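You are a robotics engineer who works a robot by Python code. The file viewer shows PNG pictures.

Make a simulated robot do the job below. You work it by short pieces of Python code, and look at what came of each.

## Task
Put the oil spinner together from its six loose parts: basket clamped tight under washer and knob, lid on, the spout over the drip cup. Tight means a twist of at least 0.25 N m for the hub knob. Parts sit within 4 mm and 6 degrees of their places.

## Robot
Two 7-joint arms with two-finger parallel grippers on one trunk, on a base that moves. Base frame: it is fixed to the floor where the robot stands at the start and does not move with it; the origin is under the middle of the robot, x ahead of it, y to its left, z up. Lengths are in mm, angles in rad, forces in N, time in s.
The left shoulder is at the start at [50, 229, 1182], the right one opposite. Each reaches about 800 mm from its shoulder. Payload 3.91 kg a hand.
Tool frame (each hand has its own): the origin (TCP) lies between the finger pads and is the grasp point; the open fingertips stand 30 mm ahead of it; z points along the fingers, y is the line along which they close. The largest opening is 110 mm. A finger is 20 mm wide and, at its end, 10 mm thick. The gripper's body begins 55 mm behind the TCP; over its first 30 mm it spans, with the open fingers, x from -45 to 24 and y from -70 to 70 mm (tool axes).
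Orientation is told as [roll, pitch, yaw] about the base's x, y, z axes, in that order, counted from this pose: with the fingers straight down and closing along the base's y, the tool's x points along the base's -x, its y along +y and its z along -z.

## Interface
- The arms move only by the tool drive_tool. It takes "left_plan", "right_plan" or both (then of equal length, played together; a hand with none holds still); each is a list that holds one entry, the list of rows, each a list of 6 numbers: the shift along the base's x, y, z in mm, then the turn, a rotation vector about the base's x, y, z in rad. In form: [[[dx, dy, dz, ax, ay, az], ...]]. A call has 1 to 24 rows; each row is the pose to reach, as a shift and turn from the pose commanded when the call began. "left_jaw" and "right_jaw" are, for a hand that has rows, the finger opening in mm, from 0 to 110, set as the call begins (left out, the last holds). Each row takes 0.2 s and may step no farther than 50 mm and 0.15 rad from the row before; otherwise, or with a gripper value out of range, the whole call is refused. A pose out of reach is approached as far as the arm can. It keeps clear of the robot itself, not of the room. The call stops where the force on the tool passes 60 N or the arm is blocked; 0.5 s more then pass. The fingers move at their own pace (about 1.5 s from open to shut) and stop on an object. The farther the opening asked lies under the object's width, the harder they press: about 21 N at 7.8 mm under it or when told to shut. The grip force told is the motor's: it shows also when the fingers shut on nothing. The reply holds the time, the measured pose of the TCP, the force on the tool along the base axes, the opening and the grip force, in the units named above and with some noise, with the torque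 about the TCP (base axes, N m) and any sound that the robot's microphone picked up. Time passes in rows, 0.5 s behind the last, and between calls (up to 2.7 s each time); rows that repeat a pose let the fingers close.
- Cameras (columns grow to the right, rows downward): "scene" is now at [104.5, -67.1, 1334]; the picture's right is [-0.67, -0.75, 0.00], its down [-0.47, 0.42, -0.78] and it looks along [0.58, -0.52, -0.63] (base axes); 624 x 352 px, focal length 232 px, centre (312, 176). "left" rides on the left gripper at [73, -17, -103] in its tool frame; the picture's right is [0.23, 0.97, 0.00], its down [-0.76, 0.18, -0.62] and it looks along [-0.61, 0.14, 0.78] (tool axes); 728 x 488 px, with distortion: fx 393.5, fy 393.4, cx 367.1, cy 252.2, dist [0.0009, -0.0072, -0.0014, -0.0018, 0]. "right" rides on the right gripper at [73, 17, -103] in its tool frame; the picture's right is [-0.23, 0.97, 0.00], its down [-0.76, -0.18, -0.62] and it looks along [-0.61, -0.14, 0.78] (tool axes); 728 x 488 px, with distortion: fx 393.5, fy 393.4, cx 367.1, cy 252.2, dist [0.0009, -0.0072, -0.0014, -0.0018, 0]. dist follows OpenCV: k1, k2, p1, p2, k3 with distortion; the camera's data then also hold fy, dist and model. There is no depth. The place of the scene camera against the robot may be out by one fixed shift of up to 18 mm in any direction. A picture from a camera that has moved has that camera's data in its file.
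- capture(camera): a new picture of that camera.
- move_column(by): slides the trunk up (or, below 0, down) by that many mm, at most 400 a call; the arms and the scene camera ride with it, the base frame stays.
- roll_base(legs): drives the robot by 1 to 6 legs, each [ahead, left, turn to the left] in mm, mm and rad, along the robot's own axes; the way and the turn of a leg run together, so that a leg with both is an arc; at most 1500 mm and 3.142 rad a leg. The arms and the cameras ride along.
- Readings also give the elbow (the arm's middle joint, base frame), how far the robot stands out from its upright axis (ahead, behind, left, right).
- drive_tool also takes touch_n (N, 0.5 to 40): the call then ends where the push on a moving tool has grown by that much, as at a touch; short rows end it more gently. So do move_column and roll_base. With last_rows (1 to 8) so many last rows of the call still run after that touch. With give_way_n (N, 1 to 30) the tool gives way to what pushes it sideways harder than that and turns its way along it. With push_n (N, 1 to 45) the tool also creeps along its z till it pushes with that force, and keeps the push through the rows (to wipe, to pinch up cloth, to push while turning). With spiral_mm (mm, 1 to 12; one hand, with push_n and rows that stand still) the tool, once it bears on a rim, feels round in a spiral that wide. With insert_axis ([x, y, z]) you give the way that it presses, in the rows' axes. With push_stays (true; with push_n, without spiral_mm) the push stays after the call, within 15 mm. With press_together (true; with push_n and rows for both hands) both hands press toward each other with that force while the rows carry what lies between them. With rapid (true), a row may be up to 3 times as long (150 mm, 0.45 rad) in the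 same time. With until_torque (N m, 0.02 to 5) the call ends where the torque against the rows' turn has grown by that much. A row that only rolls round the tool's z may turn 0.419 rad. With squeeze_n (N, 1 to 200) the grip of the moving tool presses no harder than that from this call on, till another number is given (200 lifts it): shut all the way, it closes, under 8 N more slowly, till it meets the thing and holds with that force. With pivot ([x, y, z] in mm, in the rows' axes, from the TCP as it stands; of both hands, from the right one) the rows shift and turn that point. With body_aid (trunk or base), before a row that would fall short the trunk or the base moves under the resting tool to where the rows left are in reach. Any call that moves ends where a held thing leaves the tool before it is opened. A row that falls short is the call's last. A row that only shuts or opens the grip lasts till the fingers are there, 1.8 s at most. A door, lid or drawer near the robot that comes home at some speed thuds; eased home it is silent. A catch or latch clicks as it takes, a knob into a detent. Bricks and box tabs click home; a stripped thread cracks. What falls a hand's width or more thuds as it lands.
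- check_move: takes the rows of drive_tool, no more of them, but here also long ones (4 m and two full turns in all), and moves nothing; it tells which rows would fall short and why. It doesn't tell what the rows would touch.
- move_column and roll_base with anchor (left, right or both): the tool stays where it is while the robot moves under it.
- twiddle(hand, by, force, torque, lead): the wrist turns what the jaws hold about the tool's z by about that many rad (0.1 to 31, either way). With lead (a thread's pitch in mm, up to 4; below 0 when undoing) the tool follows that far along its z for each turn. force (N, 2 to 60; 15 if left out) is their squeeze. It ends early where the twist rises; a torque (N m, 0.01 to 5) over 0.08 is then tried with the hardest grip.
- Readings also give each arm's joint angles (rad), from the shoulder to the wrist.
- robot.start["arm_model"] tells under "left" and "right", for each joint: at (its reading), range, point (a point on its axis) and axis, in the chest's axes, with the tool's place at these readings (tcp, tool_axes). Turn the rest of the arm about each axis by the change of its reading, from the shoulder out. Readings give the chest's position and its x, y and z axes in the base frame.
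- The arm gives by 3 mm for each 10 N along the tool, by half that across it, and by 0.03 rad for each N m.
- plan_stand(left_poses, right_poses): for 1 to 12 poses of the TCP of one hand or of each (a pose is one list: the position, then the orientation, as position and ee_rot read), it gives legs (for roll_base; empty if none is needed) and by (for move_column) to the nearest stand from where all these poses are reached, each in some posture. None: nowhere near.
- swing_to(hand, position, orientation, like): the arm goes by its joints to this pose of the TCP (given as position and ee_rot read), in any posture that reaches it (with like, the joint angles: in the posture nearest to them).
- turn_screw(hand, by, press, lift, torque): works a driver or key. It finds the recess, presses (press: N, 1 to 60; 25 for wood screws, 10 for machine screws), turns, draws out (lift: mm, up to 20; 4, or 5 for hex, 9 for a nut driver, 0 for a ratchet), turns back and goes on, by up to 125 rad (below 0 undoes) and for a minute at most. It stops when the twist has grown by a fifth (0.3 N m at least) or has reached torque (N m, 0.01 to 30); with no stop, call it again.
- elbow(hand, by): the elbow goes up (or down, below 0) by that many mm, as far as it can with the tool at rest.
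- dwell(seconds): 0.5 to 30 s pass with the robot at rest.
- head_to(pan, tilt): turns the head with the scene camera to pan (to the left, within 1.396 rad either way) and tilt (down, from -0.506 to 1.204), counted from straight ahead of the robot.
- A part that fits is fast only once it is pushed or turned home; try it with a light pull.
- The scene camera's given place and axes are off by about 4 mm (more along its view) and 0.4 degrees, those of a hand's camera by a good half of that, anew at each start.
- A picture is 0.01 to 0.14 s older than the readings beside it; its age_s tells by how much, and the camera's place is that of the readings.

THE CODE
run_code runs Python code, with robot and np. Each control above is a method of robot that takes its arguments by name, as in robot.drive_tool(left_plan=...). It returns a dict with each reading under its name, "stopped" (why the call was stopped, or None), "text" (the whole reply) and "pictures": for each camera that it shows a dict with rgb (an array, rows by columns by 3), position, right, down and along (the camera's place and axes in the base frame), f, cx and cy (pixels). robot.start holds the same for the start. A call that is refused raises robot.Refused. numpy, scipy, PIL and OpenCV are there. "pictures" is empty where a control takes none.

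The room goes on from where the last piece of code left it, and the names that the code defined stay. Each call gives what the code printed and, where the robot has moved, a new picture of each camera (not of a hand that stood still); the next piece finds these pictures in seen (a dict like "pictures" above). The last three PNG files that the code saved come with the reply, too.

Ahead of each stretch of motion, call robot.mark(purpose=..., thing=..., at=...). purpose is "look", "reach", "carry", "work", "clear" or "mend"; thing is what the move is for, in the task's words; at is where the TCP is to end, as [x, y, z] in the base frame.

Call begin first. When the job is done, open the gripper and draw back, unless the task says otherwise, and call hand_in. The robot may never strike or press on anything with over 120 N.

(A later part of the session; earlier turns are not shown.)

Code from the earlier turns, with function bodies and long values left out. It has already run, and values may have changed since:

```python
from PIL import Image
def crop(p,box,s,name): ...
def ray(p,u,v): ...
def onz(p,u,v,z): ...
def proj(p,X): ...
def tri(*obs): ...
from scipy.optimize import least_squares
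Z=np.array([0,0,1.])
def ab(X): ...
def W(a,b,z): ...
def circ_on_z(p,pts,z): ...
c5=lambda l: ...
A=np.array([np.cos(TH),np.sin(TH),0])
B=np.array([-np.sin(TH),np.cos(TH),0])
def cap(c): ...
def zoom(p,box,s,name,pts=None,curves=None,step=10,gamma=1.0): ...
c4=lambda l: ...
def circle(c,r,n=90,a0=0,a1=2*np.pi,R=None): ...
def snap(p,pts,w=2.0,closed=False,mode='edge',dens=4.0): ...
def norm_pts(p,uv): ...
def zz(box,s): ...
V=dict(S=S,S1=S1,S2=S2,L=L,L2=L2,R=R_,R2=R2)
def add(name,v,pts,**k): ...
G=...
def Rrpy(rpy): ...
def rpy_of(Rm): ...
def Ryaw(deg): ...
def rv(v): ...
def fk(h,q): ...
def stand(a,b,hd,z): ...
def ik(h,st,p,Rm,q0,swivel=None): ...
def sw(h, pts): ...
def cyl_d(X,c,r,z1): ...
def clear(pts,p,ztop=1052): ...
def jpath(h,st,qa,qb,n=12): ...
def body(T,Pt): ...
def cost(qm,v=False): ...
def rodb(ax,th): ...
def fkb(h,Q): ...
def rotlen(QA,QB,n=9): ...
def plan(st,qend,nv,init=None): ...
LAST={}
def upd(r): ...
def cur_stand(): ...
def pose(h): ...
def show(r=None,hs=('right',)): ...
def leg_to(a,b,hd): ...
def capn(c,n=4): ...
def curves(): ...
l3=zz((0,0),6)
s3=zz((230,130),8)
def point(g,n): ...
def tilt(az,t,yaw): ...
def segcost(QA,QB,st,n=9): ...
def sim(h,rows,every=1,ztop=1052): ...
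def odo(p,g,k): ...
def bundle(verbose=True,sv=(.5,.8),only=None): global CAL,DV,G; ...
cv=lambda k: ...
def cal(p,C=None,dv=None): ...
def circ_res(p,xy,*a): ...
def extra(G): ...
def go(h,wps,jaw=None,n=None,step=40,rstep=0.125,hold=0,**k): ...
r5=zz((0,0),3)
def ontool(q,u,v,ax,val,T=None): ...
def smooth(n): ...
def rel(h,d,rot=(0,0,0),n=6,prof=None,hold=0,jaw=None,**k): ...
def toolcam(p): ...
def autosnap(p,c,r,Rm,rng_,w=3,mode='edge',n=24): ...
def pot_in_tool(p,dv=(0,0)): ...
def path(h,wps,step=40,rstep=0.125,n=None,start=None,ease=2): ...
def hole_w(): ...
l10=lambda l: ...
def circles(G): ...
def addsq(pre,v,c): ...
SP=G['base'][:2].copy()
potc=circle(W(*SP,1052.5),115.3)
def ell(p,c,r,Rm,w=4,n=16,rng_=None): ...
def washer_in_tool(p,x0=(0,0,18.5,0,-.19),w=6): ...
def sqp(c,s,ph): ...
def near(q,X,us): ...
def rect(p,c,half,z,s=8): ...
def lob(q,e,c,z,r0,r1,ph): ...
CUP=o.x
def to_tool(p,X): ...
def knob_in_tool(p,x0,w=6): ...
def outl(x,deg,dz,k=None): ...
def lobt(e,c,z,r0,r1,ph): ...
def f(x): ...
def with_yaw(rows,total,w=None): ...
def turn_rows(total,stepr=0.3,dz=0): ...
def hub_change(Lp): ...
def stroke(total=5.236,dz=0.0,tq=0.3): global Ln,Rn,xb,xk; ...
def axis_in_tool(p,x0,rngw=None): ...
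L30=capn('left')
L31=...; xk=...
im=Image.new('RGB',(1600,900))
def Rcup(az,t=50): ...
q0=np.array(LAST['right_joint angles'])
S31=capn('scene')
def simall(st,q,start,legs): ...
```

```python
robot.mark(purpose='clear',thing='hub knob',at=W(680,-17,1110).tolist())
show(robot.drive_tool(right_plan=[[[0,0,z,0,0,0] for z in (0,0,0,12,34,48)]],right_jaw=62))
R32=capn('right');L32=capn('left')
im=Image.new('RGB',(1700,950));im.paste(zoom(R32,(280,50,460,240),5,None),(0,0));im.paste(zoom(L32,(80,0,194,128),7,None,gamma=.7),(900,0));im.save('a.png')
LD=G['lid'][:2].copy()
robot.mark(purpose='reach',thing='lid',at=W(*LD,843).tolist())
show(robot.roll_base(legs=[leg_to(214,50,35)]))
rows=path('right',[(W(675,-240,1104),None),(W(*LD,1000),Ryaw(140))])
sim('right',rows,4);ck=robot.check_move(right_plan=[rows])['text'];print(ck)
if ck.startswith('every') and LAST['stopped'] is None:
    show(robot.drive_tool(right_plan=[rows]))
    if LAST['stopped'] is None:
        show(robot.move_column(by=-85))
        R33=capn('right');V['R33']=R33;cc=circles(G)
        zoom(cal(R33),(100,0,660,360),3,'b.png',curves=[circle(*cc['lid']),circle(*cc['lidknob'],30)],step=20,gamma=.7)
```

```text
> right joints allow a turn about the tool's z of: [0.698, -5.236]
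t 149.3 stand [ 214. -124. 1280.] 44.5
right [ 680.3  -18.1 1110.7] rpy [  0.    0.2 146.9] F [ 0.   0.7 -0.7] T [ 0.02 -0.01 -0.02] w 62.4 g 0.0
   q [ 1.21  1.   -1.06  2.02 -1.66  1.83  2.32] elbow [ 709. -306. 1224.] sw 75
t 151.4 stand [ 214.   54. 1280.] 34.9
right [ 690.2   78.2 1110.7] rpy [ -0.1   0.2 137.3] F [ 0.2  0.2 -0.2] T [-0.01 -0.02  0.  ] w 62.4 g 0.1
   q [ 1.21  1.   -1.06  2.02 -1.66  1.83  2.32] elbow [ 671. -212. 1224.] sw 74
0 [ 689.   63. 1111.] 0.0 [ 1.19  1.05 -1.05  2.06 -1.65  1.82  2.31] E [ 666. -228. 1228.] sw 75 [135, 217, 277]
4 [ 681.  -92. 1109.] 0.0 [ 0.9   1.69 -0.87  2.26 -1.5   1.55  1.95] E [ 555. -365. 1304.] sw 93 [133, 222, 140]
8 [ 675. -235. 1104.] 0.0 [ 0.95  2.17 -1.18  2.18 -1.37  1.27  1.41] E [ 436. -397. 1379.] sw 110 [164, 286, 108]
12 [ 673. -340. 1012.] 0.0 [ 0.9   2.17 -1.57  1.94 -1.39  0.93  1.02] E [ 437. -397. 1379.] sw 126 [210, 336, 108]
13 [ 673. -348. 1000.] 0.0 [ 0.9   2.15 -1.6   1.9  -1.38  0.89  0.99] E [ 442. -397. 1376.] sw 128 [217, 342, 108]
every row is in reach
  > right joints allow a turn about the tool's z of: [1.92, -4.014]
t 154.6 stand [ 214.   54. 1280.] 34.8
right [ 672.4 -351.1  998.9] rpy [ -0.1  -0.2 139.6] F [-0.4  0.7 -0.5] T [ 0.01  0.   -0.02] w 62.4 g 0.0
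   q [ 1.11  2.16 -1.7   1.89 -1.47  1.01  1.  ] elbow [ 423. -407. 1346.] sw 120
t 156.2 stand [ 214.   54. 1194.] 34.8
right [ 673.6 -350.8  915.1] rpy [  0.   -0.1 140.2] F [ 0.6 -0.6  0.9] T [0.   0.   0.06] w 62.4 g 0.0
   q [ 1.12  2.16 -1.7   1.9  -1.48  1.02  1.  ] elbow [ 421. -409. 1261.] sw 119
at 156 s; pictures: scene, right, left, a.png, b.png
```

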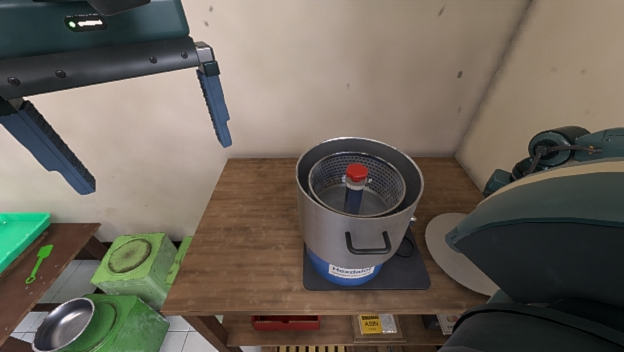

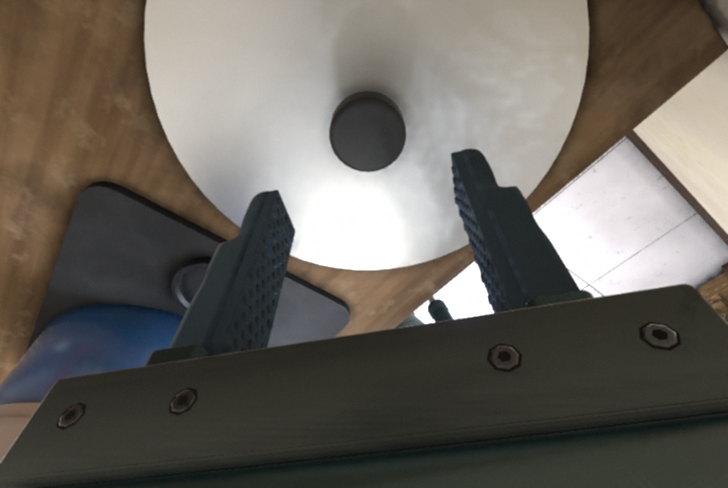

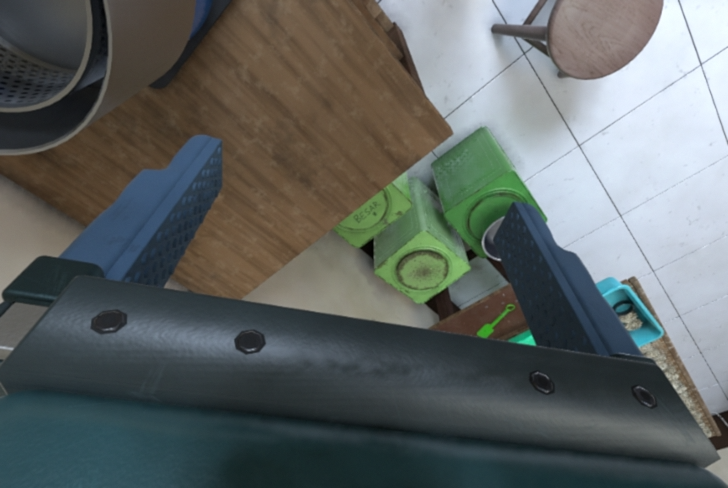

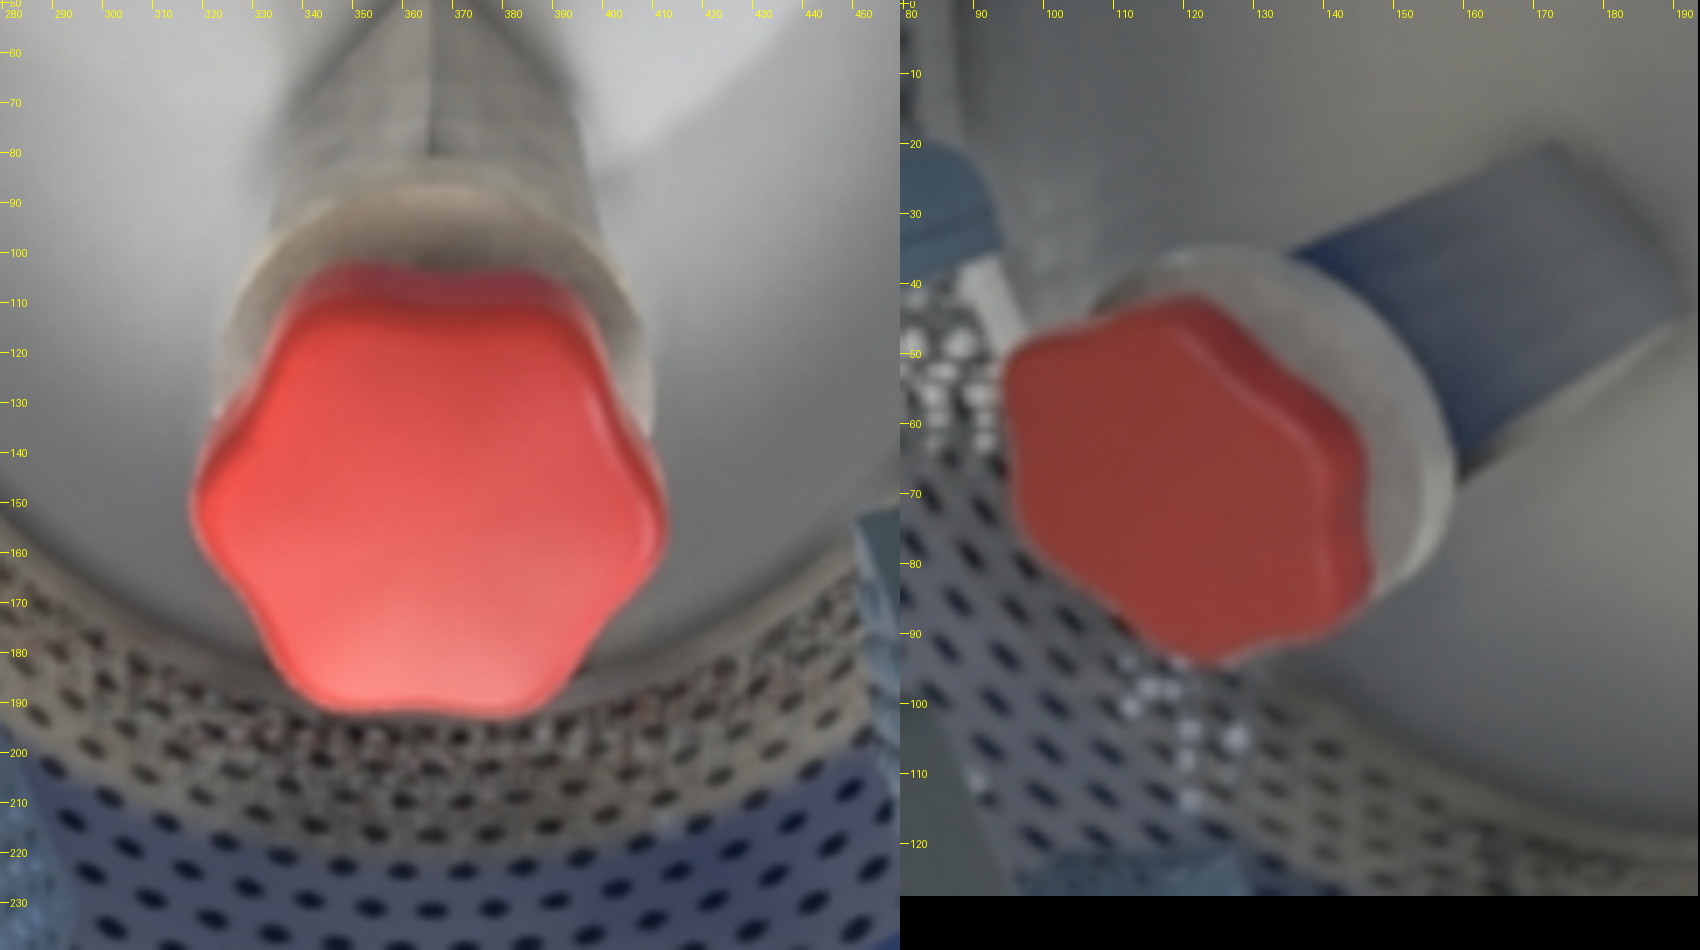

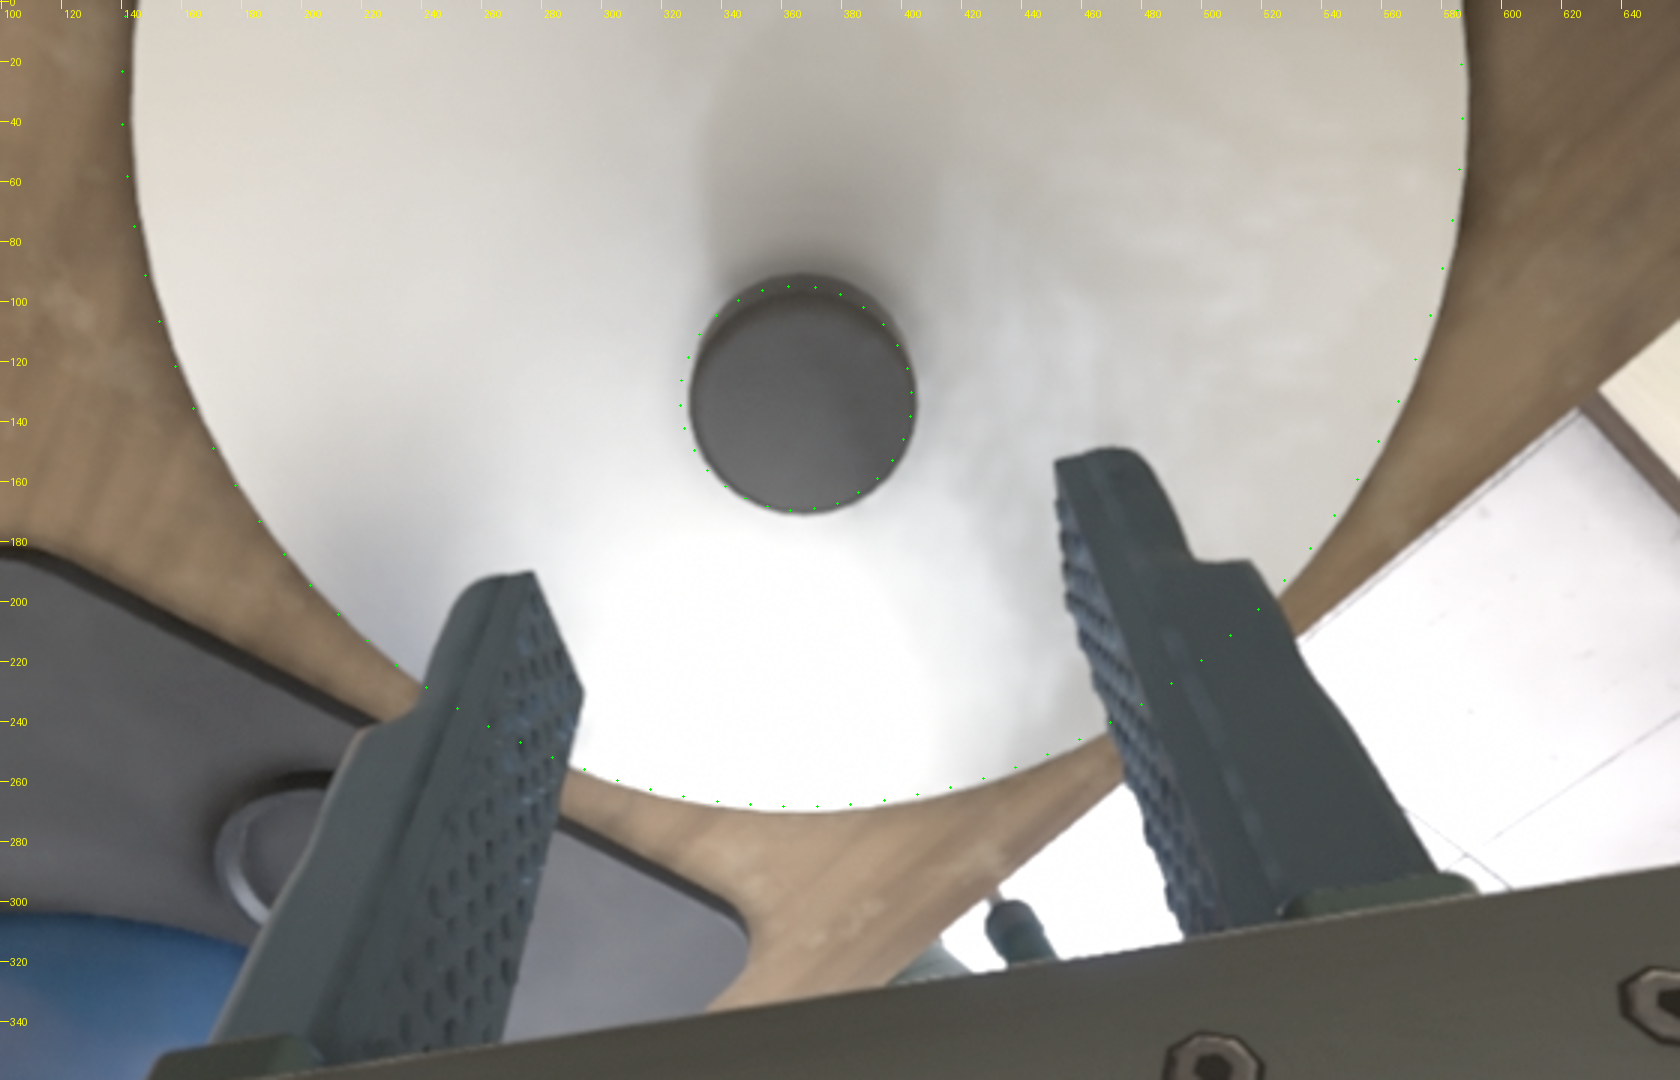

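```python
S33=capn('scene',6);L33=capn('left');zoom(cal(S33),(330,150,385,225),12,'b.png',gamma=.8)
def lid_in_tool(p,x0,w=6,rngs=((-125,-85),(60,110),(158,182))):
    q=toolcam(p);x=np.array(x0,float)
    for ww in (w,2.5):
        e=np.vstack([ell(q,x[:3],G['lid'][3],rv([x[3],x[4],0]),w=ww,rng_=r_).reshape(-1,2) for r_ in rngs]);xy=norm_pts(p,e)
        o=least_squares(lambda x:circ_res(q,xy,x[:3],G['lid'][3],rv([x[3],x[4],0])),x,loss='cauchy',f_scale=.5,x_scale=[1,1,1,.01,.01]);x=o.x
    nz=p['tool'][1]@rv([x[3],x[4],0])[:,2]
    print('lid in tool',x[:3].round(2),np.degrees(x[3:]).round(1),'med',np.median(np.abs(o.fun)).round(2),len(e),'world tilt',np.degrees(ab(nz)[:2]).round(1));return x
xl=lid_in_tool(R33,[-2,0,119.5,0,0]);p,Rm=pose('right');d=Rm@(xl[:3]-[-.2,0,48.5]);print(ab(p+d))
show(robot.drive_tool(right_plan=[[[d[0]*t,d[1]*t,d[2]*s,0,0,0] for s,t in zip((.2,.55,.85,1),(.6,1,1,1))]]))
show(robot.drive_tool(right_plan=[[[0]*6]*3],right_jaw=0))
rg2=((-135,-90),(60,115),(163,177))
R34=capn('right');xl=lid_in_tool(R34,[0,0,48.5,0,0],w=8,rngs=rg2)
if 33<LAST['right_grip_width']<41:
    robot.mark(purpose='carry',thing='lid',at=W(*SP,1103).tolist())
    p=pose('right')[0]
    rows=path('right',[(p+W(2,30,200),None),(W(679,-245,1135),None),(W(*SP,1132),None)],ease=4,step=36)
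    sim('right',rows,4);ck=robot.check_move(right_plan=[rows])['text'];print(ck)
    if ck.startswith('every'):
        show(robot.drive_tool(right_plan=[rows]))
        R35=capn('right');L35=capn('left');S35=capn('scene');xl=lid_in_tool(R35,xl,w=8,rngs=rg2)
        p,Rm=pose('right');lc=p+Rm@xl[:3];print(ab(lc))
        im=Image.new('RGB',(1750,950));im.paste(zoom(cal(L35),(0,0,160,190),5,None,gamma=.7,curves=[potc,circle(lc,118.1)]),(0,0));im.paste(zoom(cal(S35),(280,100,438,258),6,None,curves=[potc,circle(lc,118.1)]),(800,0));im.save('a.png')
```

```text
lid in tool [ -1.92  -0.24 120.36] [0.1 0.1] med 0.1 85 world tilt [0.  0.1]
[ 672.271 -349.409  843.248]
  > right joints allow a turn about the tool's z of: [1.92, -4.014]
t 157.3 stand [ 214.   54. 1194.] 34.8
right [ 670.8 -347.1  841.9] rpy [  0.   -0.1 140.1] F [-0.2  0.   0.2] T [ 0.01  0.   -0.01] w 62.4 g 0.0
   q [ 1.1   2.02 -1.9   1.81 -1.52  0.79  1.04] elbow [ 462. -405. 1243.] sw 129
  > right joints allow a turn about the tool's z of: [1.92, -4.014]
t 158.5 stand [ 214.   54. 1194.] 34.8
right [ 670.7 -347.1  842.1] rpy [  0.   -0.1 140.1] F [-0.4 -0.3  0. ] T [-0.    0.01 -0.01] w 37.3 g 20.7
   q [ 1.1   2.02 -1.9   1.81 -1.52  0.79  1.04] elbow [ 462. -405. 1243.] sw 129
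lid in tool [ 3.19 -0.77 47.27] [-0.4 -1. ] med 0.15 87 world tilt [-1.2  0.4]
0 [ 671. -347.  850.] 0.0 [ 1.1   2.03 -1.87  1.83 -1.52  0.82  1.05] E [ 458. -404. 1244.] sw 128 [214, 339, 101]
4 [ 671. -338.  950.] 0.0 [ 1.07  2.21 -1.57  1.96 -1.43  1.09  1.02] E [ 412. -405. 1276.] sw 117 [206, 331, 100]
8 [ 674. -302. 1079.] 0.0 [ 1.02  2.31 -1.12  2.02 -1.23  1.43  1.08] E [ 392. -397. 1304.] sw 107 [198, 323, 108]
12 [ 680. -200. 1135.] 0.0 [ 0.73  2.24 -0.66  2.11 -1.06  1.48  1.38] E [ 437. -375. 1341.] sw 109 [172, 280, 130]
16 [ 682.  -67. 1133.] 0.0 [ 0.15  2.16 -0.01  2.15 -0.99  1.39  1.78] E [ 528. -322. 1366.] sw 116 [157, 235, 183]
19 [ 682.  -18. 1132.] 0.0 [-0.1   2.22  0.23  2.11 -0.95  1.33  1.88] E [ 556. -284. 1384.] sw 121 [156, 233, 221]
every row is in reach
  > right joints allow a turn about the tool's z of: [1.396, -5.061]
t 163.8 stand [ 214.   54. 1196.] 34.8
right [ 682.6  -20.8 1131.3] rpy [ -0.2   0.1 139.9] F [-0.8  1.7 -3.8] T [-0.01  0.02  0.02] w 37.3 g 21.1
   q [-0.13  2.13  0.3   2.12 -1.02  1.4   1.93] elbow [ 568. -297. 1359.] sw 115
lid in tool [-1.57  1.06 47.42] [0.5 1.4] med 0.23 86 world tilt [ 1.6 -0.4]
[ 680.825  -20.561 1083.875]
at 164 s; pictures: scene, right, b.png, a.png
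```

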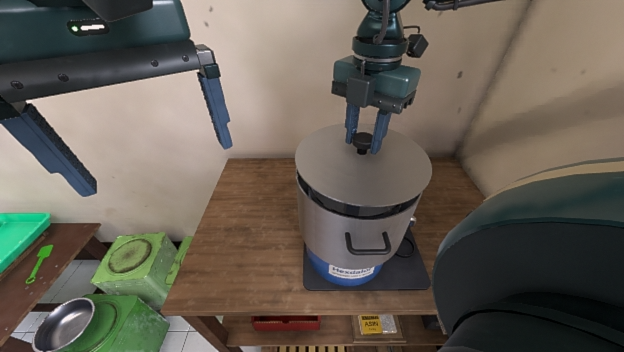

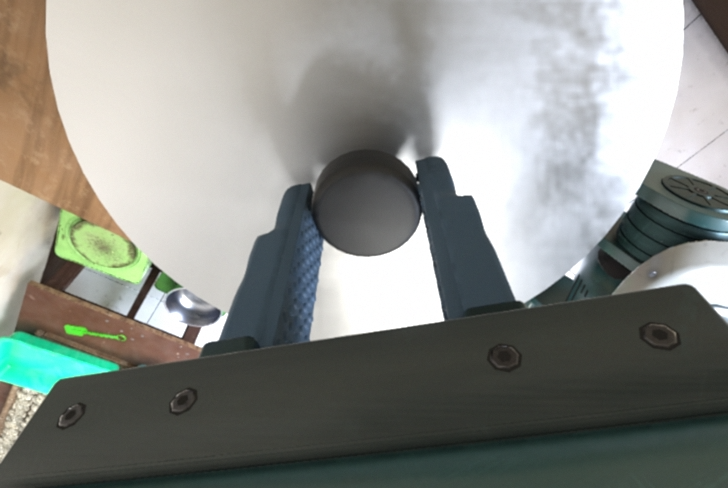

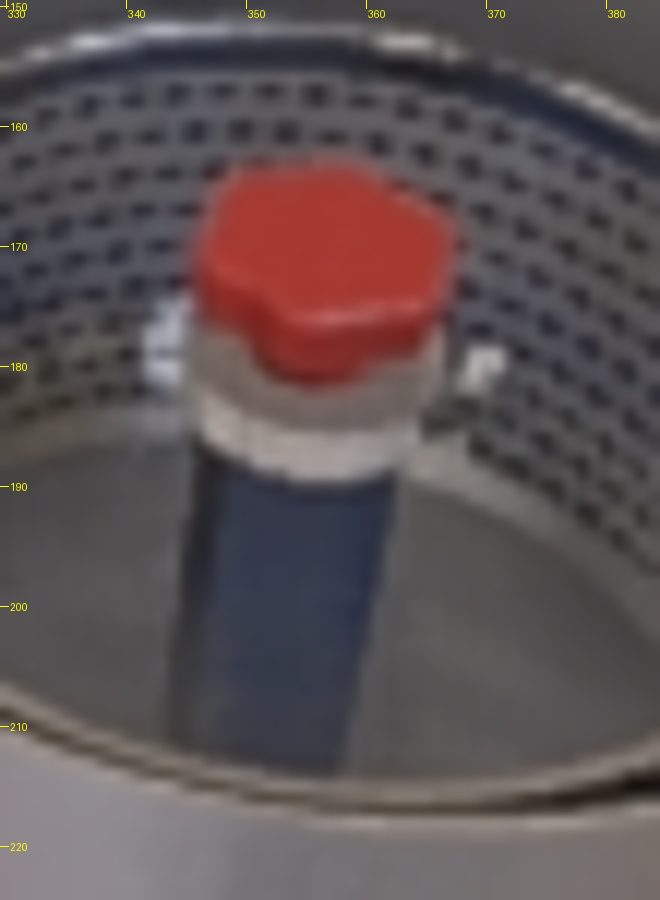

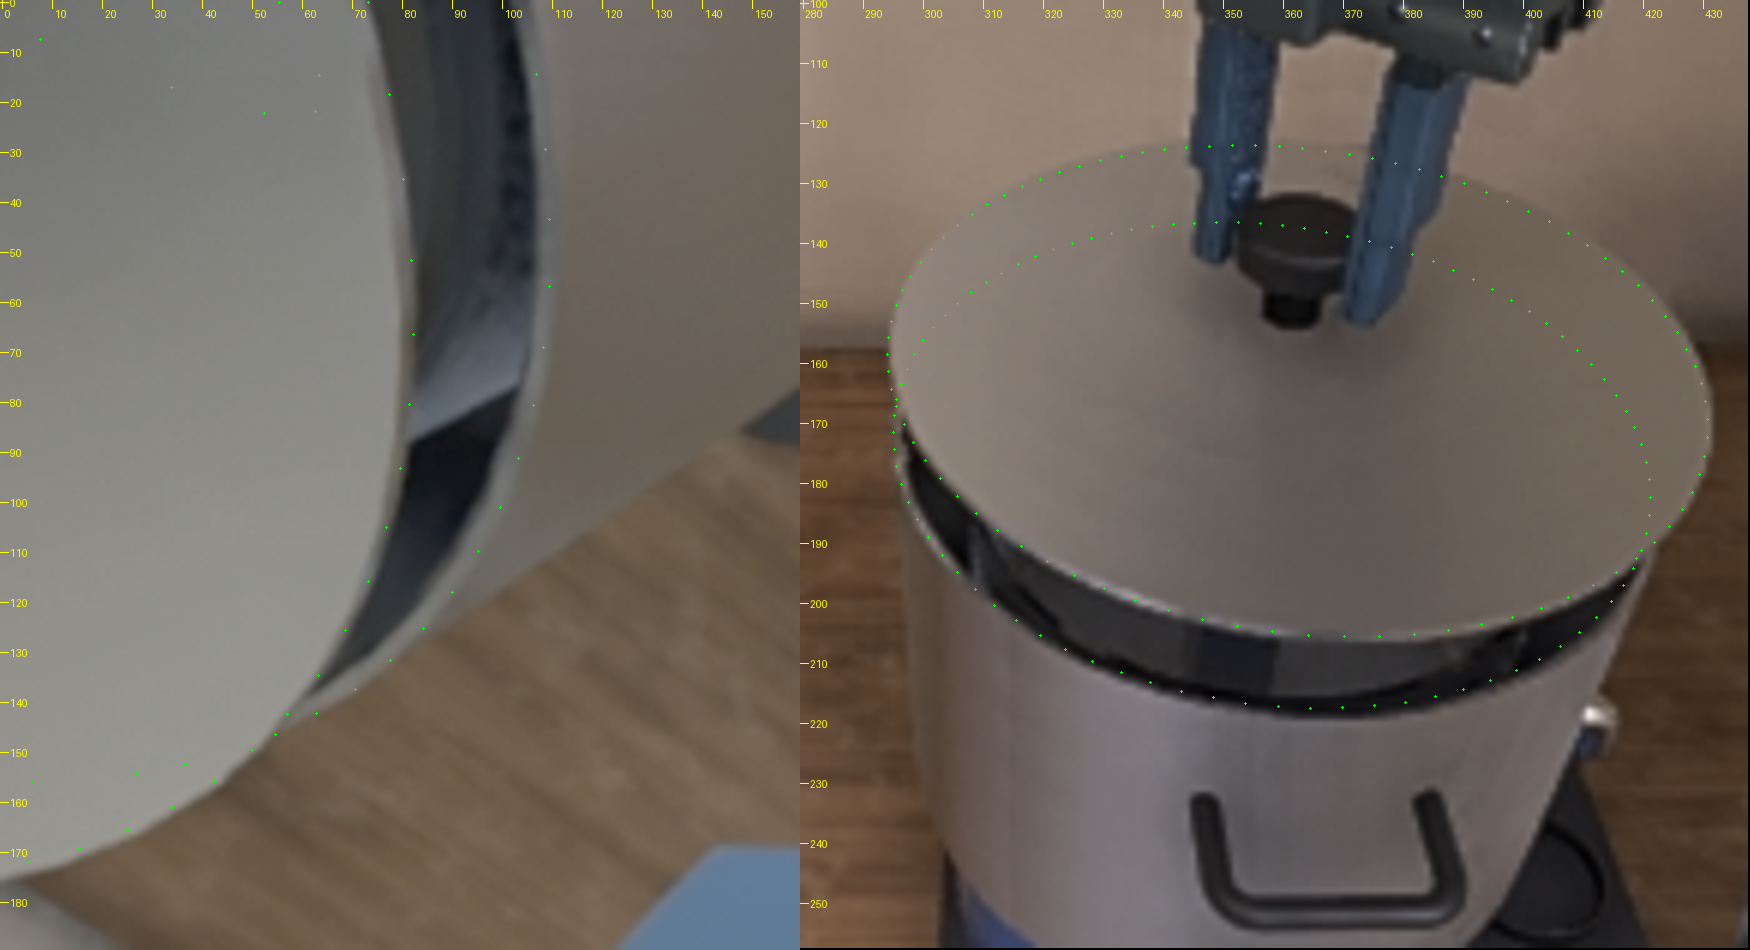

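```python
RT=np.array([A,B,Z]).T
def shifted(q,d):
    q=dict(q);q['position']=q['position']+W(*d[:3]);Rr=rv(W(*d[3:])/1000)
    for k in('right','down','along'): q[k]=Rr@q[k]
    return q
s35=lambda l:zz((280,100),6)([(u-800,v) for u,v in l]);l35=zz((0,0),5)
qs,ql,qr=cal(S35),cal(L35),cal(R35)
E=[('pot',0,snap(S35,s35([(905,490),(935,555),(1000,615),(1100,670),(1220,707),(1340,719),(1460,703),(1560,662),(1625,603)]),mode='ridge',w=1.2)),
   ('pot',1,snap(L35,l35([(528,20),(545,110),(550,220),(543,330),(520,440),(480,540),(420,625),(350,682)]),mode='ridge',w=2)),
   ('lid',0,snap(S35,s35([(915,450),(980,524),(1080,582),(1200,622),(1340,640),(1480,625),(1590,592),(1660,540),(1703,470),(1712,410),(1697,360)]),w=1.3)),
   ('lid',0,snap(S35,s35([(890,340),(905,290),(950,235),(1020,190),(1100,158),(1180,143)]),w=1.5)),
   ('lid',0,snap(S35,s35([(1470,187),(1550,225),(1620,273),(1675,328)]),w=1.5)),
   ('lid',1,snap(L35,l35([(385,40),(405,150),(415,280),(410,410),(390,520),(355,615),(315,680)]),w=1.5)),
   ('lid',1,snap(L35,l35([(270,738),(220,785),(150,833),(80,863),(15,878)]),w=2)),
   ('lid',2,snap(R35,[(46,8),(46,50),(51,95),(63,140),(82,185),(110,230),(142,268),(180,302),(210,324)],w=3)),
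   ('lid',2,snap(R35,[(683,30),(680,75),(670,118),(653,160),(630,200),(600,240),(565,273),(532,298)],w=3))]
E.append(('pot',0,ell(cal(S33),W(*SP,1052.5),114.3,RT,w=2.0,rng_=(-70,70))));E[-1]=('potI',0,E[-1][2])
E.append(('knob',2,snap(R35,[(316,220),(327,239),(346,252),(368,255),(392,250),(411,235)],w=2.5)))
PV=[S35,L35,R35];EN=[(n,v,norm_pts(PV[v],e)) for n,v,e in E]
def f(x):
    qq=[shifted(qs,x[5:11]),shifted(ql,x[11:17]),shifted(qr,x[17:23])];Rl=rv(W(x[3],x[4],0))@RT;o=[]
    for n,v,xy in EN:
        c,r_,Rm={'pot':(W(*SP,1052.5),114.3,RT),'potI':(W(*SP,1052.5),113.2,RT),'lid':(W(*x[:3]),118.1,Rl),'knob':(W(*x[:3])+Rl[:,2]*35.4,18.9,Rl)}[n]
        o.append(circ_res(qq[v],xy,c,r_,Rm)/.5*np.sqrt(6/len(xy)))
    return np.concatenate(o+[x[5:11]/3,x[11:17]/2,x[17:23]/2])
o=least_squares(f,[681,-20,1084,0,0]+[0]*18,loss='soft_l1',x_scale='jac');sd=np.sqrt(np.diag(np.linalg.inv(o.jac.T@o.jac)))
print(o.x[:3],np.degrees(o.x[3:5]),sd[:3],np.degrees(sd[3:5]),o.cost,o.x[5:].round(1));LIDX=o.x
```

```text
[ 680.184  -19.485 1087.25 ] [ 0.722 -0.2  ] [1.31  0.326 1.111] [0.316 0.197] 138.86864877669154 [ 3.7  0.2  0.1  2.5 -0.   0.2  0.8 -0.   1.8  0.2  0.2  0.2 -4.   3.4
 -0.4 -8.4 -1.3 -0. ]
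at 164 s; pictures: none, as the robot has not moved
```

```python
def rep(x):
    r_=f(x);i=0
    for n,v,xy in EN:
        e=r_[i:i+len(xy)]*.5/np.sqrt(6/len(xy));i+=len(xy);print(n,v,len(xy),e.mean().round(2),e.std().round(2))
rep(LIDX)
q=toolcam(R35);xy=np.vstack([EN[7][2],EN[8][2]])
for use in (0,1):
    def g(x):
        Rm=rv([x[3],x[4],0]);return np.r_[circ_res(q,xy,x[:3],118.1,Rm),use*circ_res(q,EN[-1][2],x[:3]-Rm[:,2]*x[5],x[6],Rm),(x[5]-35.4)/1,(x[6]-18.9)/.2]
    o=least_squares(g,[0,0,47,0,0,35.4,18.9],loss='soft_l1',x_scale='jac');print(o.x[:3],np.degrees(o.x[3:5]),o.x[5:],o.fun.std())
zoom(R35,(0,0,728,350),2.3,'a.png',pts=np.vstack([E[7][2],E[8][2],E[-1][2]]),step=50)
im=Image.new('RGB',(1750,950));im.paste(zoom(L35,(0,0,160,190),5,None,gamma=.7,pts=np.vstack([e for n,v,e in E if v==1])),(0,0));im.paste(zoom(S35,(280,100,438,258),6,None,pts=np.vstack([e for n,v,e in E if v==0])),(800,0));im.save('b.png')
```

```text
pot 0 7 0.42 0.43
pot 1 26 -0.06 0.41
lid 0 39 -0.19 0.4
lid 0 15 -0.1 0.47
lid 0 5 0.23 0.63
lid 1 24 0.15 0.37
lid 1 14 -0.09 0.3
lid 2 25 1.36 5.32
lid 2 38 -0.17 1.18
potI 0 24 -0.13 0.15
knob 2 24 -0.4 0.86
[-2.005  5.72  44.895] [4.828 0.728] [35.4 18.9] 1.2809152544851898
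[-6.068 -0.925 45.359] [0.361 3.79 ] [24.603 18.907] 2.990683051027599
at 164 s; pictures: a.png, b.png
```

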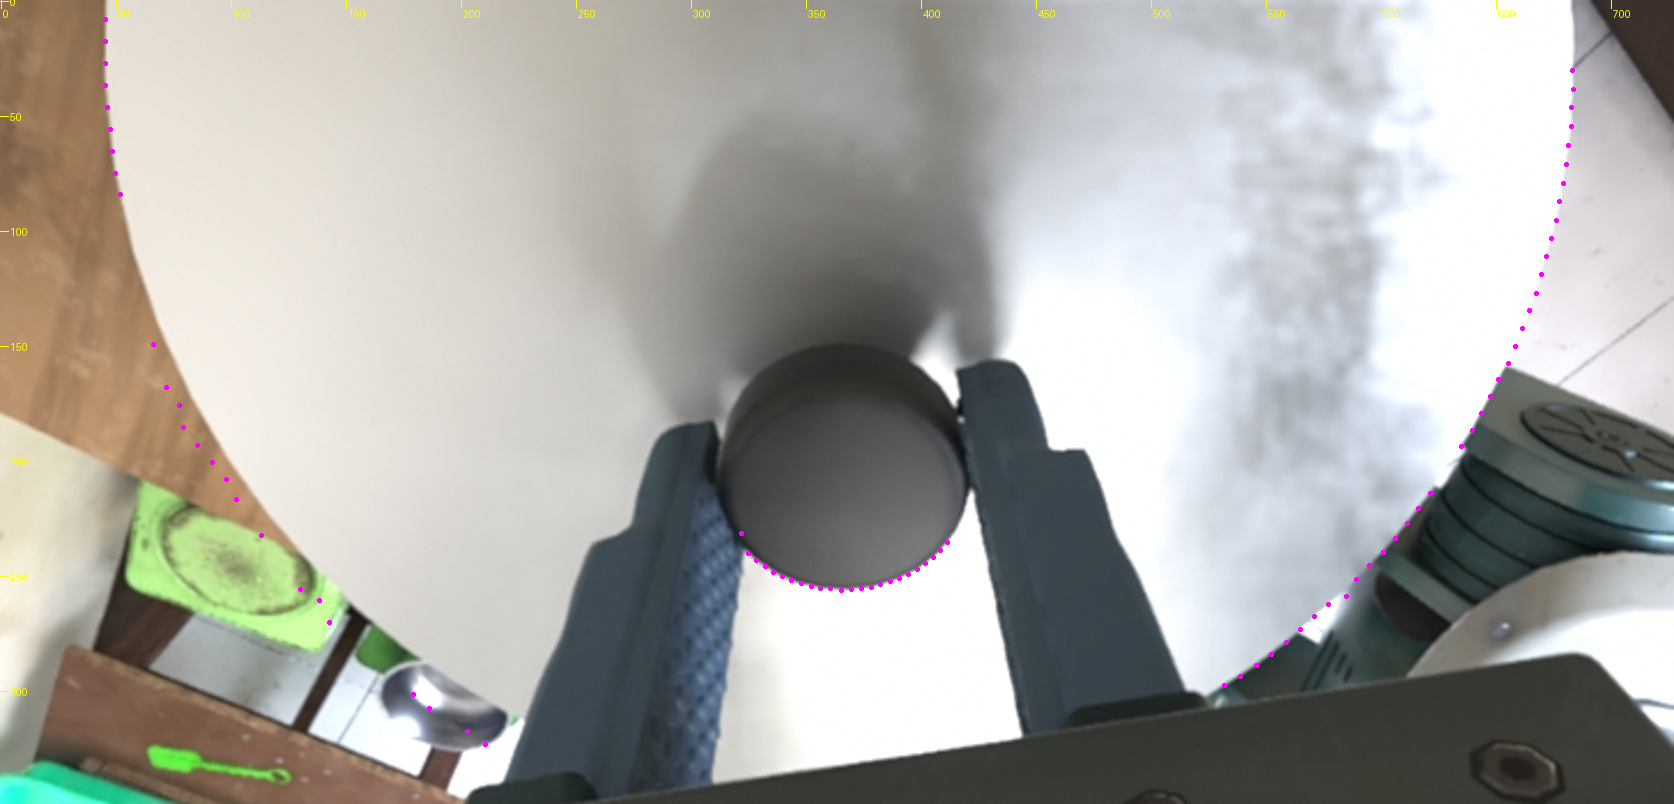

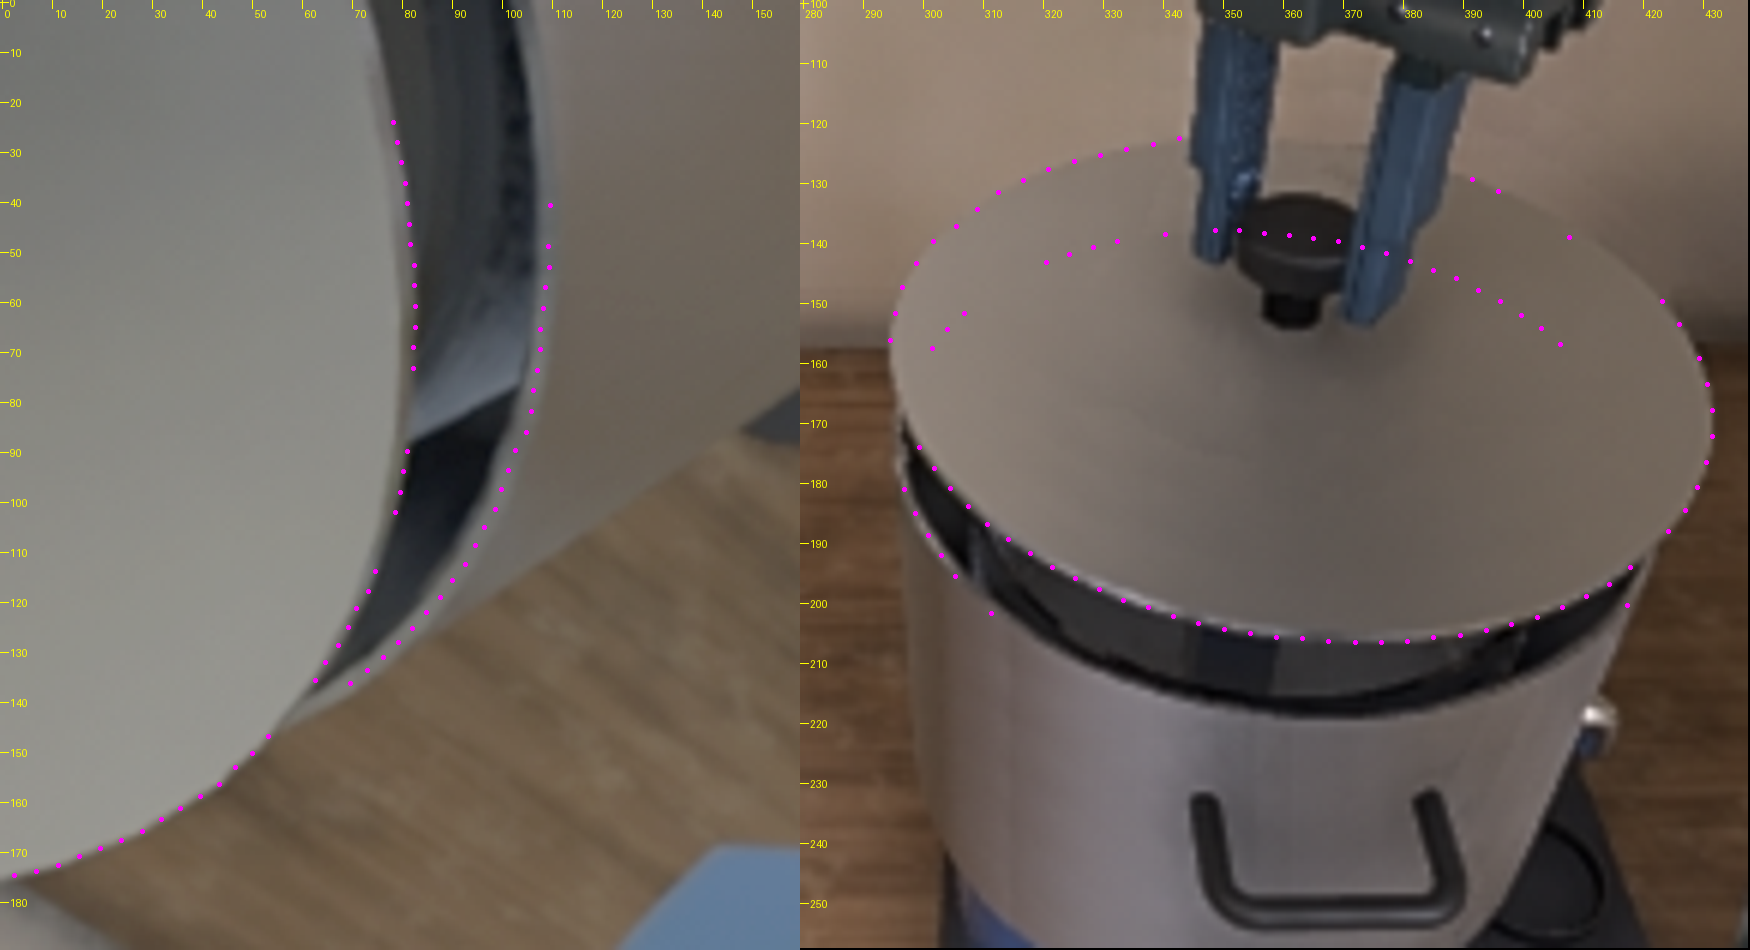

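```python
r35=zz((0,0),2.3)
E[7]=('lid',2,snap(R35,r35([(106,20),(108,120),(122,205),(148,300),(185,395),(232,480),(272,537)]),w=3))
E[8]=('lid',2,snap(R35,r35([(1573,90),(1563,185),(1541,275),(1508,363),(1470,432),(1420,508),(1365,565),(1290,636),(1228,684)]),w=3))
E[0]=('potI',0,snap(S35,s35([(935,550),(1000,612),(1100,668),(1220,705),(1340,717),(1460,701),(1560,660),(1620,603)]),w=1.5))
EN=[(n,v,norm_pts(PV[v],e)) for n,v,e in E]
o=least_squares(f,[681,-20,1084,0,0]+[0]*18,loss='cauchy',f_scale=.5,x_scale='jac');sd=np.sqrt(np.diag(np.linalg.pinv(o.jac.T@o.jac)))
print(o.x[:3],np.degrees(o.x[3:5]),sd[:3],o.cost,o.x[5:].round(1));LIDX=o.x;rep(LIDX)
xy=np.vstack([EN[7][2],EN[8][2]]);use=1
o=least_squares(g,[0,0,47,0,0,35.4,18.9],loss='cauchy',x_scale='jac');print('tool',o.x[:3],np.degrees(o.x[3:5]),o.x[5:],o.fun.std());p,Rm=pose('right');print(ab(p+Rm@o.x[:3]))
# the drum's own centre against the spindle, from the close picture over the knob
q=toolcam(R32);dn=R32['tool'][1].T@(-Z);Rm2=rv(np.cross([0,0,1],dn));_,xb=axis_in_tool(R32,[0,0,83.5]);xp=xb-dn*23.5
for _ in range(2):
    eI=np.vstack([ell(q,xp,113.2,Rm2,w=2.5,rng_=r_).reshape(-1,2) for r_ in ((-125,-70),(50,110),(155,185))])
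    o=least_squares(lambda y:circ_res(q,norm_pts(R32,eI),y,113.2,Rm2),xp,loss='cauchy',f_scale=.4);xp=o.x
print('drum - basket',ab(R32['tool'][1]@(xp-xb)),np.median(np.abs(o.fun)))
```

```text
[ 683.271  -20.26  1085.679] [-0.248 -0.91 ] [1.648 0.427 1.419] 12.285808249504779 [  4.3   1.   -0.   -1.1   0.3   0.2   0.3   0.2   2.4   0.    0.2   0.1
  -2.4   0.7  -0.5   0.1 -13.1   0. ]
potI 0 30 0.19 0.4
pot 1 26 -0.01 0.38
lid 0 39 -0.14 0.19
lid 0 15 0.1 0.22
lid 0 5 -0.46 0.7
lid 1 24 0.05 0.33
lid 1 14 -0.09 0.28
lid 2 31 0.24 1.28
lid 2 40 0.15 0.78
potI 0 24 0.01 0.11
knob 2 24 -0.2 0.77
tool [ 0.147 -0.216 47.301] [-0.298  0.897] [34.426 18.824] 0.9590952664002561
[ 682.96   -20.696 1084.   ]
basket in tool [ 1.14 -0.06 82.9 ] 0.12
drum - basket [ 0.915  0.116 23.933] 0.364781418495439
at 164 s; pictures: none, as the robot has not moved
```

```python
rows=[[*W(-0.3*t,2.8*t,-z),0,0,0] for t,z in zip([.7]+[1]*9,(4,10,16,20,23,26,29,31,33,35))]
show(robot.drive_tool(right_plan=[rows],touch_n=6))
R36=capn('right');L36=capn('left');S36=capn('scene')
lidc=circle(W(*SP,1055),118.1)
im=Image.new('RGB',(1750,950));im.paste(zoom(shifted(dict(ql,rgb=L36['rgb']),LIDX[11:17]),(0,0,160,190),5,None,gamma=.7,curves=[lidc]),(0,0));im.paste(zoom(shifted(dict(qs,rgb=S36['rgb']),LIDX[5:11]),(280,100,438,258),6,None,curves=[lidc]),(800,0));im.save('a.png')
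```

```text
> right joints allow a turn about the tool's z of: [1.222, -5.061]
  > stopped in row 9 (right hand): the force on the tool changed by as much as was asked; the commanded pose now lies on the row's line, as far along as the tool got
STOPPED stopped in row 9 (right hand): the force on the tool changed by as much as was asked; the commanded pose now lies on the row's line, as far along as the tool got
t 166.3 stand [ 214.   54. 1196.] 34.8
right [ 681.4  -17.7 1103.1] rpy [ -0.1  -0.1 139.9] F [-2.4 -0.4 -2.2] T [ 0.01  0.05 -0.01] w 37.3 g 20.6
   q [-0.18  2.12  0.27  2.15 -1.08  1.32  1.96] elbow [ 574. -294. 1359.] sw 116
at 166 s; pictures: scene, right, a.png
```

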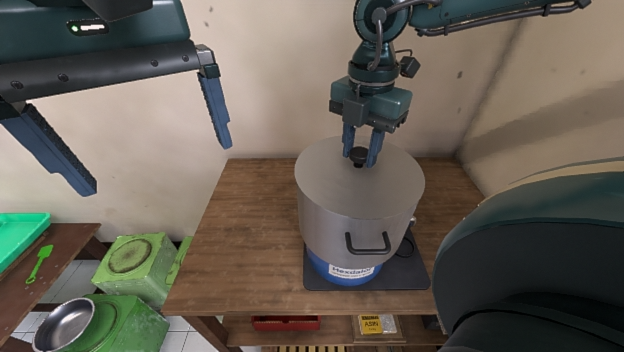

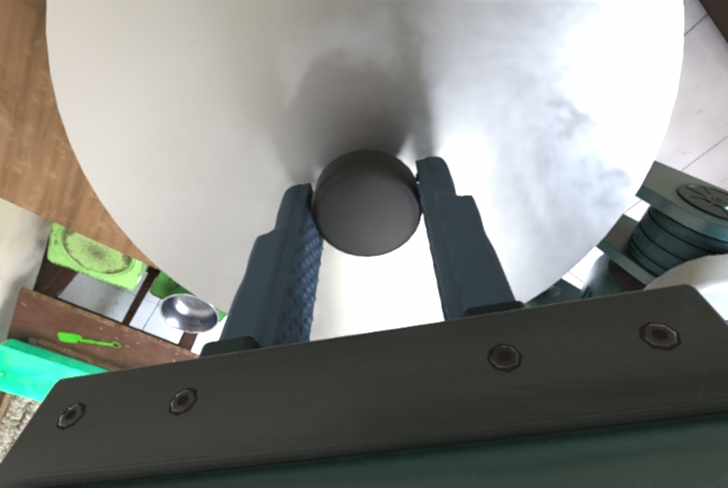

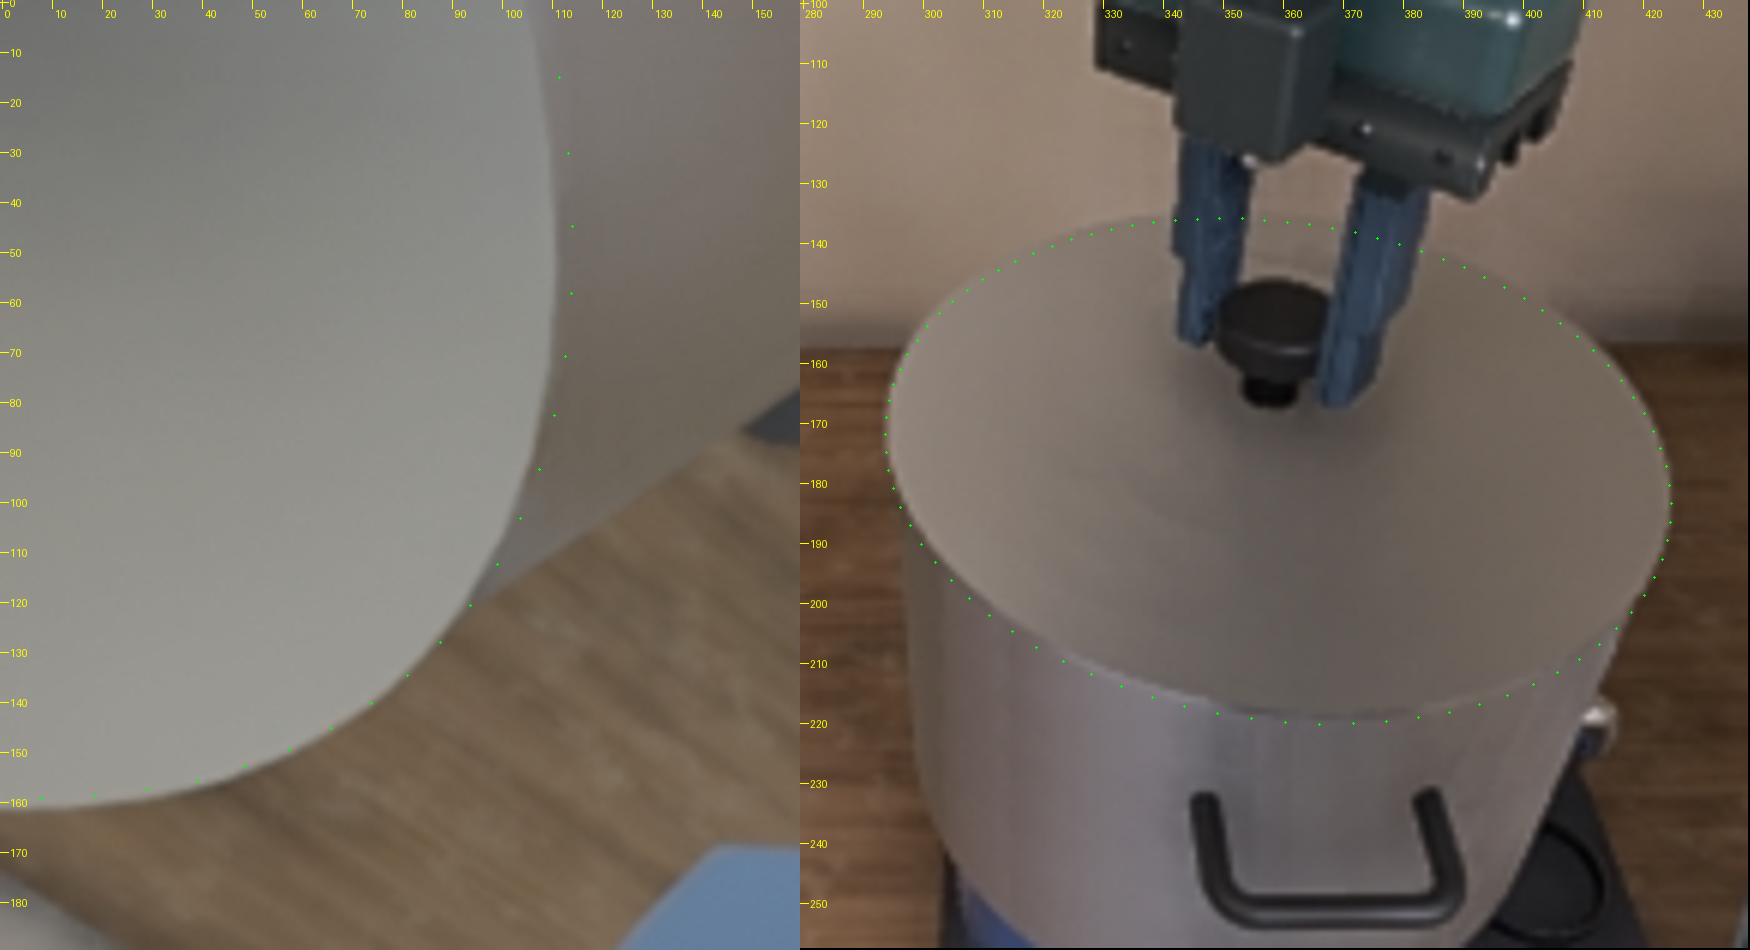

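```python
robot.mark(purpose='clear',thing='lid',at=W(*SP,1142).tolist())
show(robot.drive_tool(right_plan=[[[0,0,z,0,0,0] for z in (-1,-1,4,22,40)]],right_jaw=84))
R37=capn('right');L37=capn('left');S37=capn('scene')
Ra,Rb=Rcup(52),Rcup(82);pc_=W(CUP[0],CUP[1],830)-10*Ra[:,2];pr=W(682,-165.5,836)-10*Rb[:,2]
wps=[(W(850,-190,1115),Rcup(40,18)@rv([0,0,.55])),(pc_-Ra[:,2]*85+Z*25,Ra)]
rows=path('right',wps,rstep=.135);print(len(rows),np.abs(np.diff(rows,axis=0)).max(0));sim('right',rows,2,1070);print(robot.check_move(right_plan=[rows])['text'])
im=Image.new('RGB',(1750,950));im.paste(zoom(shifted(dict(ql,rgb=L37['rgb']),LIDX[11:17]),(0,0,160,190),5,None,gamma=.7,curves=[lidc]),(0,0));im.paste(zoom(shifted(dict(qs,rgb=S37['rgb']),LIDX[5:11]),(280,100,438,258),6,None,curves=[lidc]),(800,0));im.save('a.png')
```

```text
> right joints allow a turn about the tool's z of: [1.396, -5.061]
t 168.4 stand [ 214.   54. 1196.] 34.8
right [ 683.7  -18.9 1141.8] rpy [ -0.2  -0.3 139.9] F [ 0.3 -0.3  0.2] T [0.   0.02 0.02] w 84.4 g 0.0
   q [-0.12  2.15  0.31  2.1  -0.99  1.41  1.92] elbow [ 567. -292. 1367.] sw 116
16 [13.937 42.226 37.804  0.036  0.087  0.121]
0 [ 693.  -31. 1142.] 0.0 [-0.07  2.13  0.25  2.08 -1.01  1.41  1.84] E [ 560. -302. 1363.] sw 115 [148, 234, 203]
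2 [ 740.  -89. 1139.] 0.0 [ 0.16  1.99  0.01  2.   -1.17  1.48  1.46] E [ 548. -340. 1322.] sw 105 [145, 214, 165]
4 [ 791. -147. 1132.] 0.0 [ 0.4   1.94 -0.29  1.85 -1.25  1.43  0.99] E [ 533. -360. 1301.] sw 101 [146, 212, 145]
6 [ 833. -183. 1121.] 0.0 [ 0.51  1.88 -0.44  1.69 -1.28  1.36  0.56] E [ 534. -366. 1281.] sw 98 [164, 220, 139]
8 [ 868. -193. 1103.] 0.0 [ 0.62  1.82 -0.58  1.6  -1.29  1.23  0.24] E [ 540. -370. 1258.] sw 96 [172, 217, 135]
10 [ 898. -198. 1059.] 0.0 [ 0.72  1.78 -0.82  1.54 -1.2   0.95 -0.11] E [ 542. -371. 1243.] sw 100 [170, 201, 134]
12 [ 923. -201.  994.] 0.0 [ 0.7   1.7  -1.02  1.41 -0.9   0.68 -0.66] E [ 557. -365. 1220.] sw 108 [185, 196, 140]
14 [ 939. -202.  929.] 0.0 [ 0.65  1.56 -1.13  1.2  -0.45  0.62 -1.31] E [ 580. -349. 1183.] sw 113 [201, 214, 155]
15 [ 942. -202.  916.] 0.0 [ 0.64  1.52 -1.14  1.14 -0.36  0.64 -1.45] E [ 585. -345. 1173.] sw 114 [204, 220, 156]
every row is in reach
at 168 s; pictures: scene, right, a.png
```

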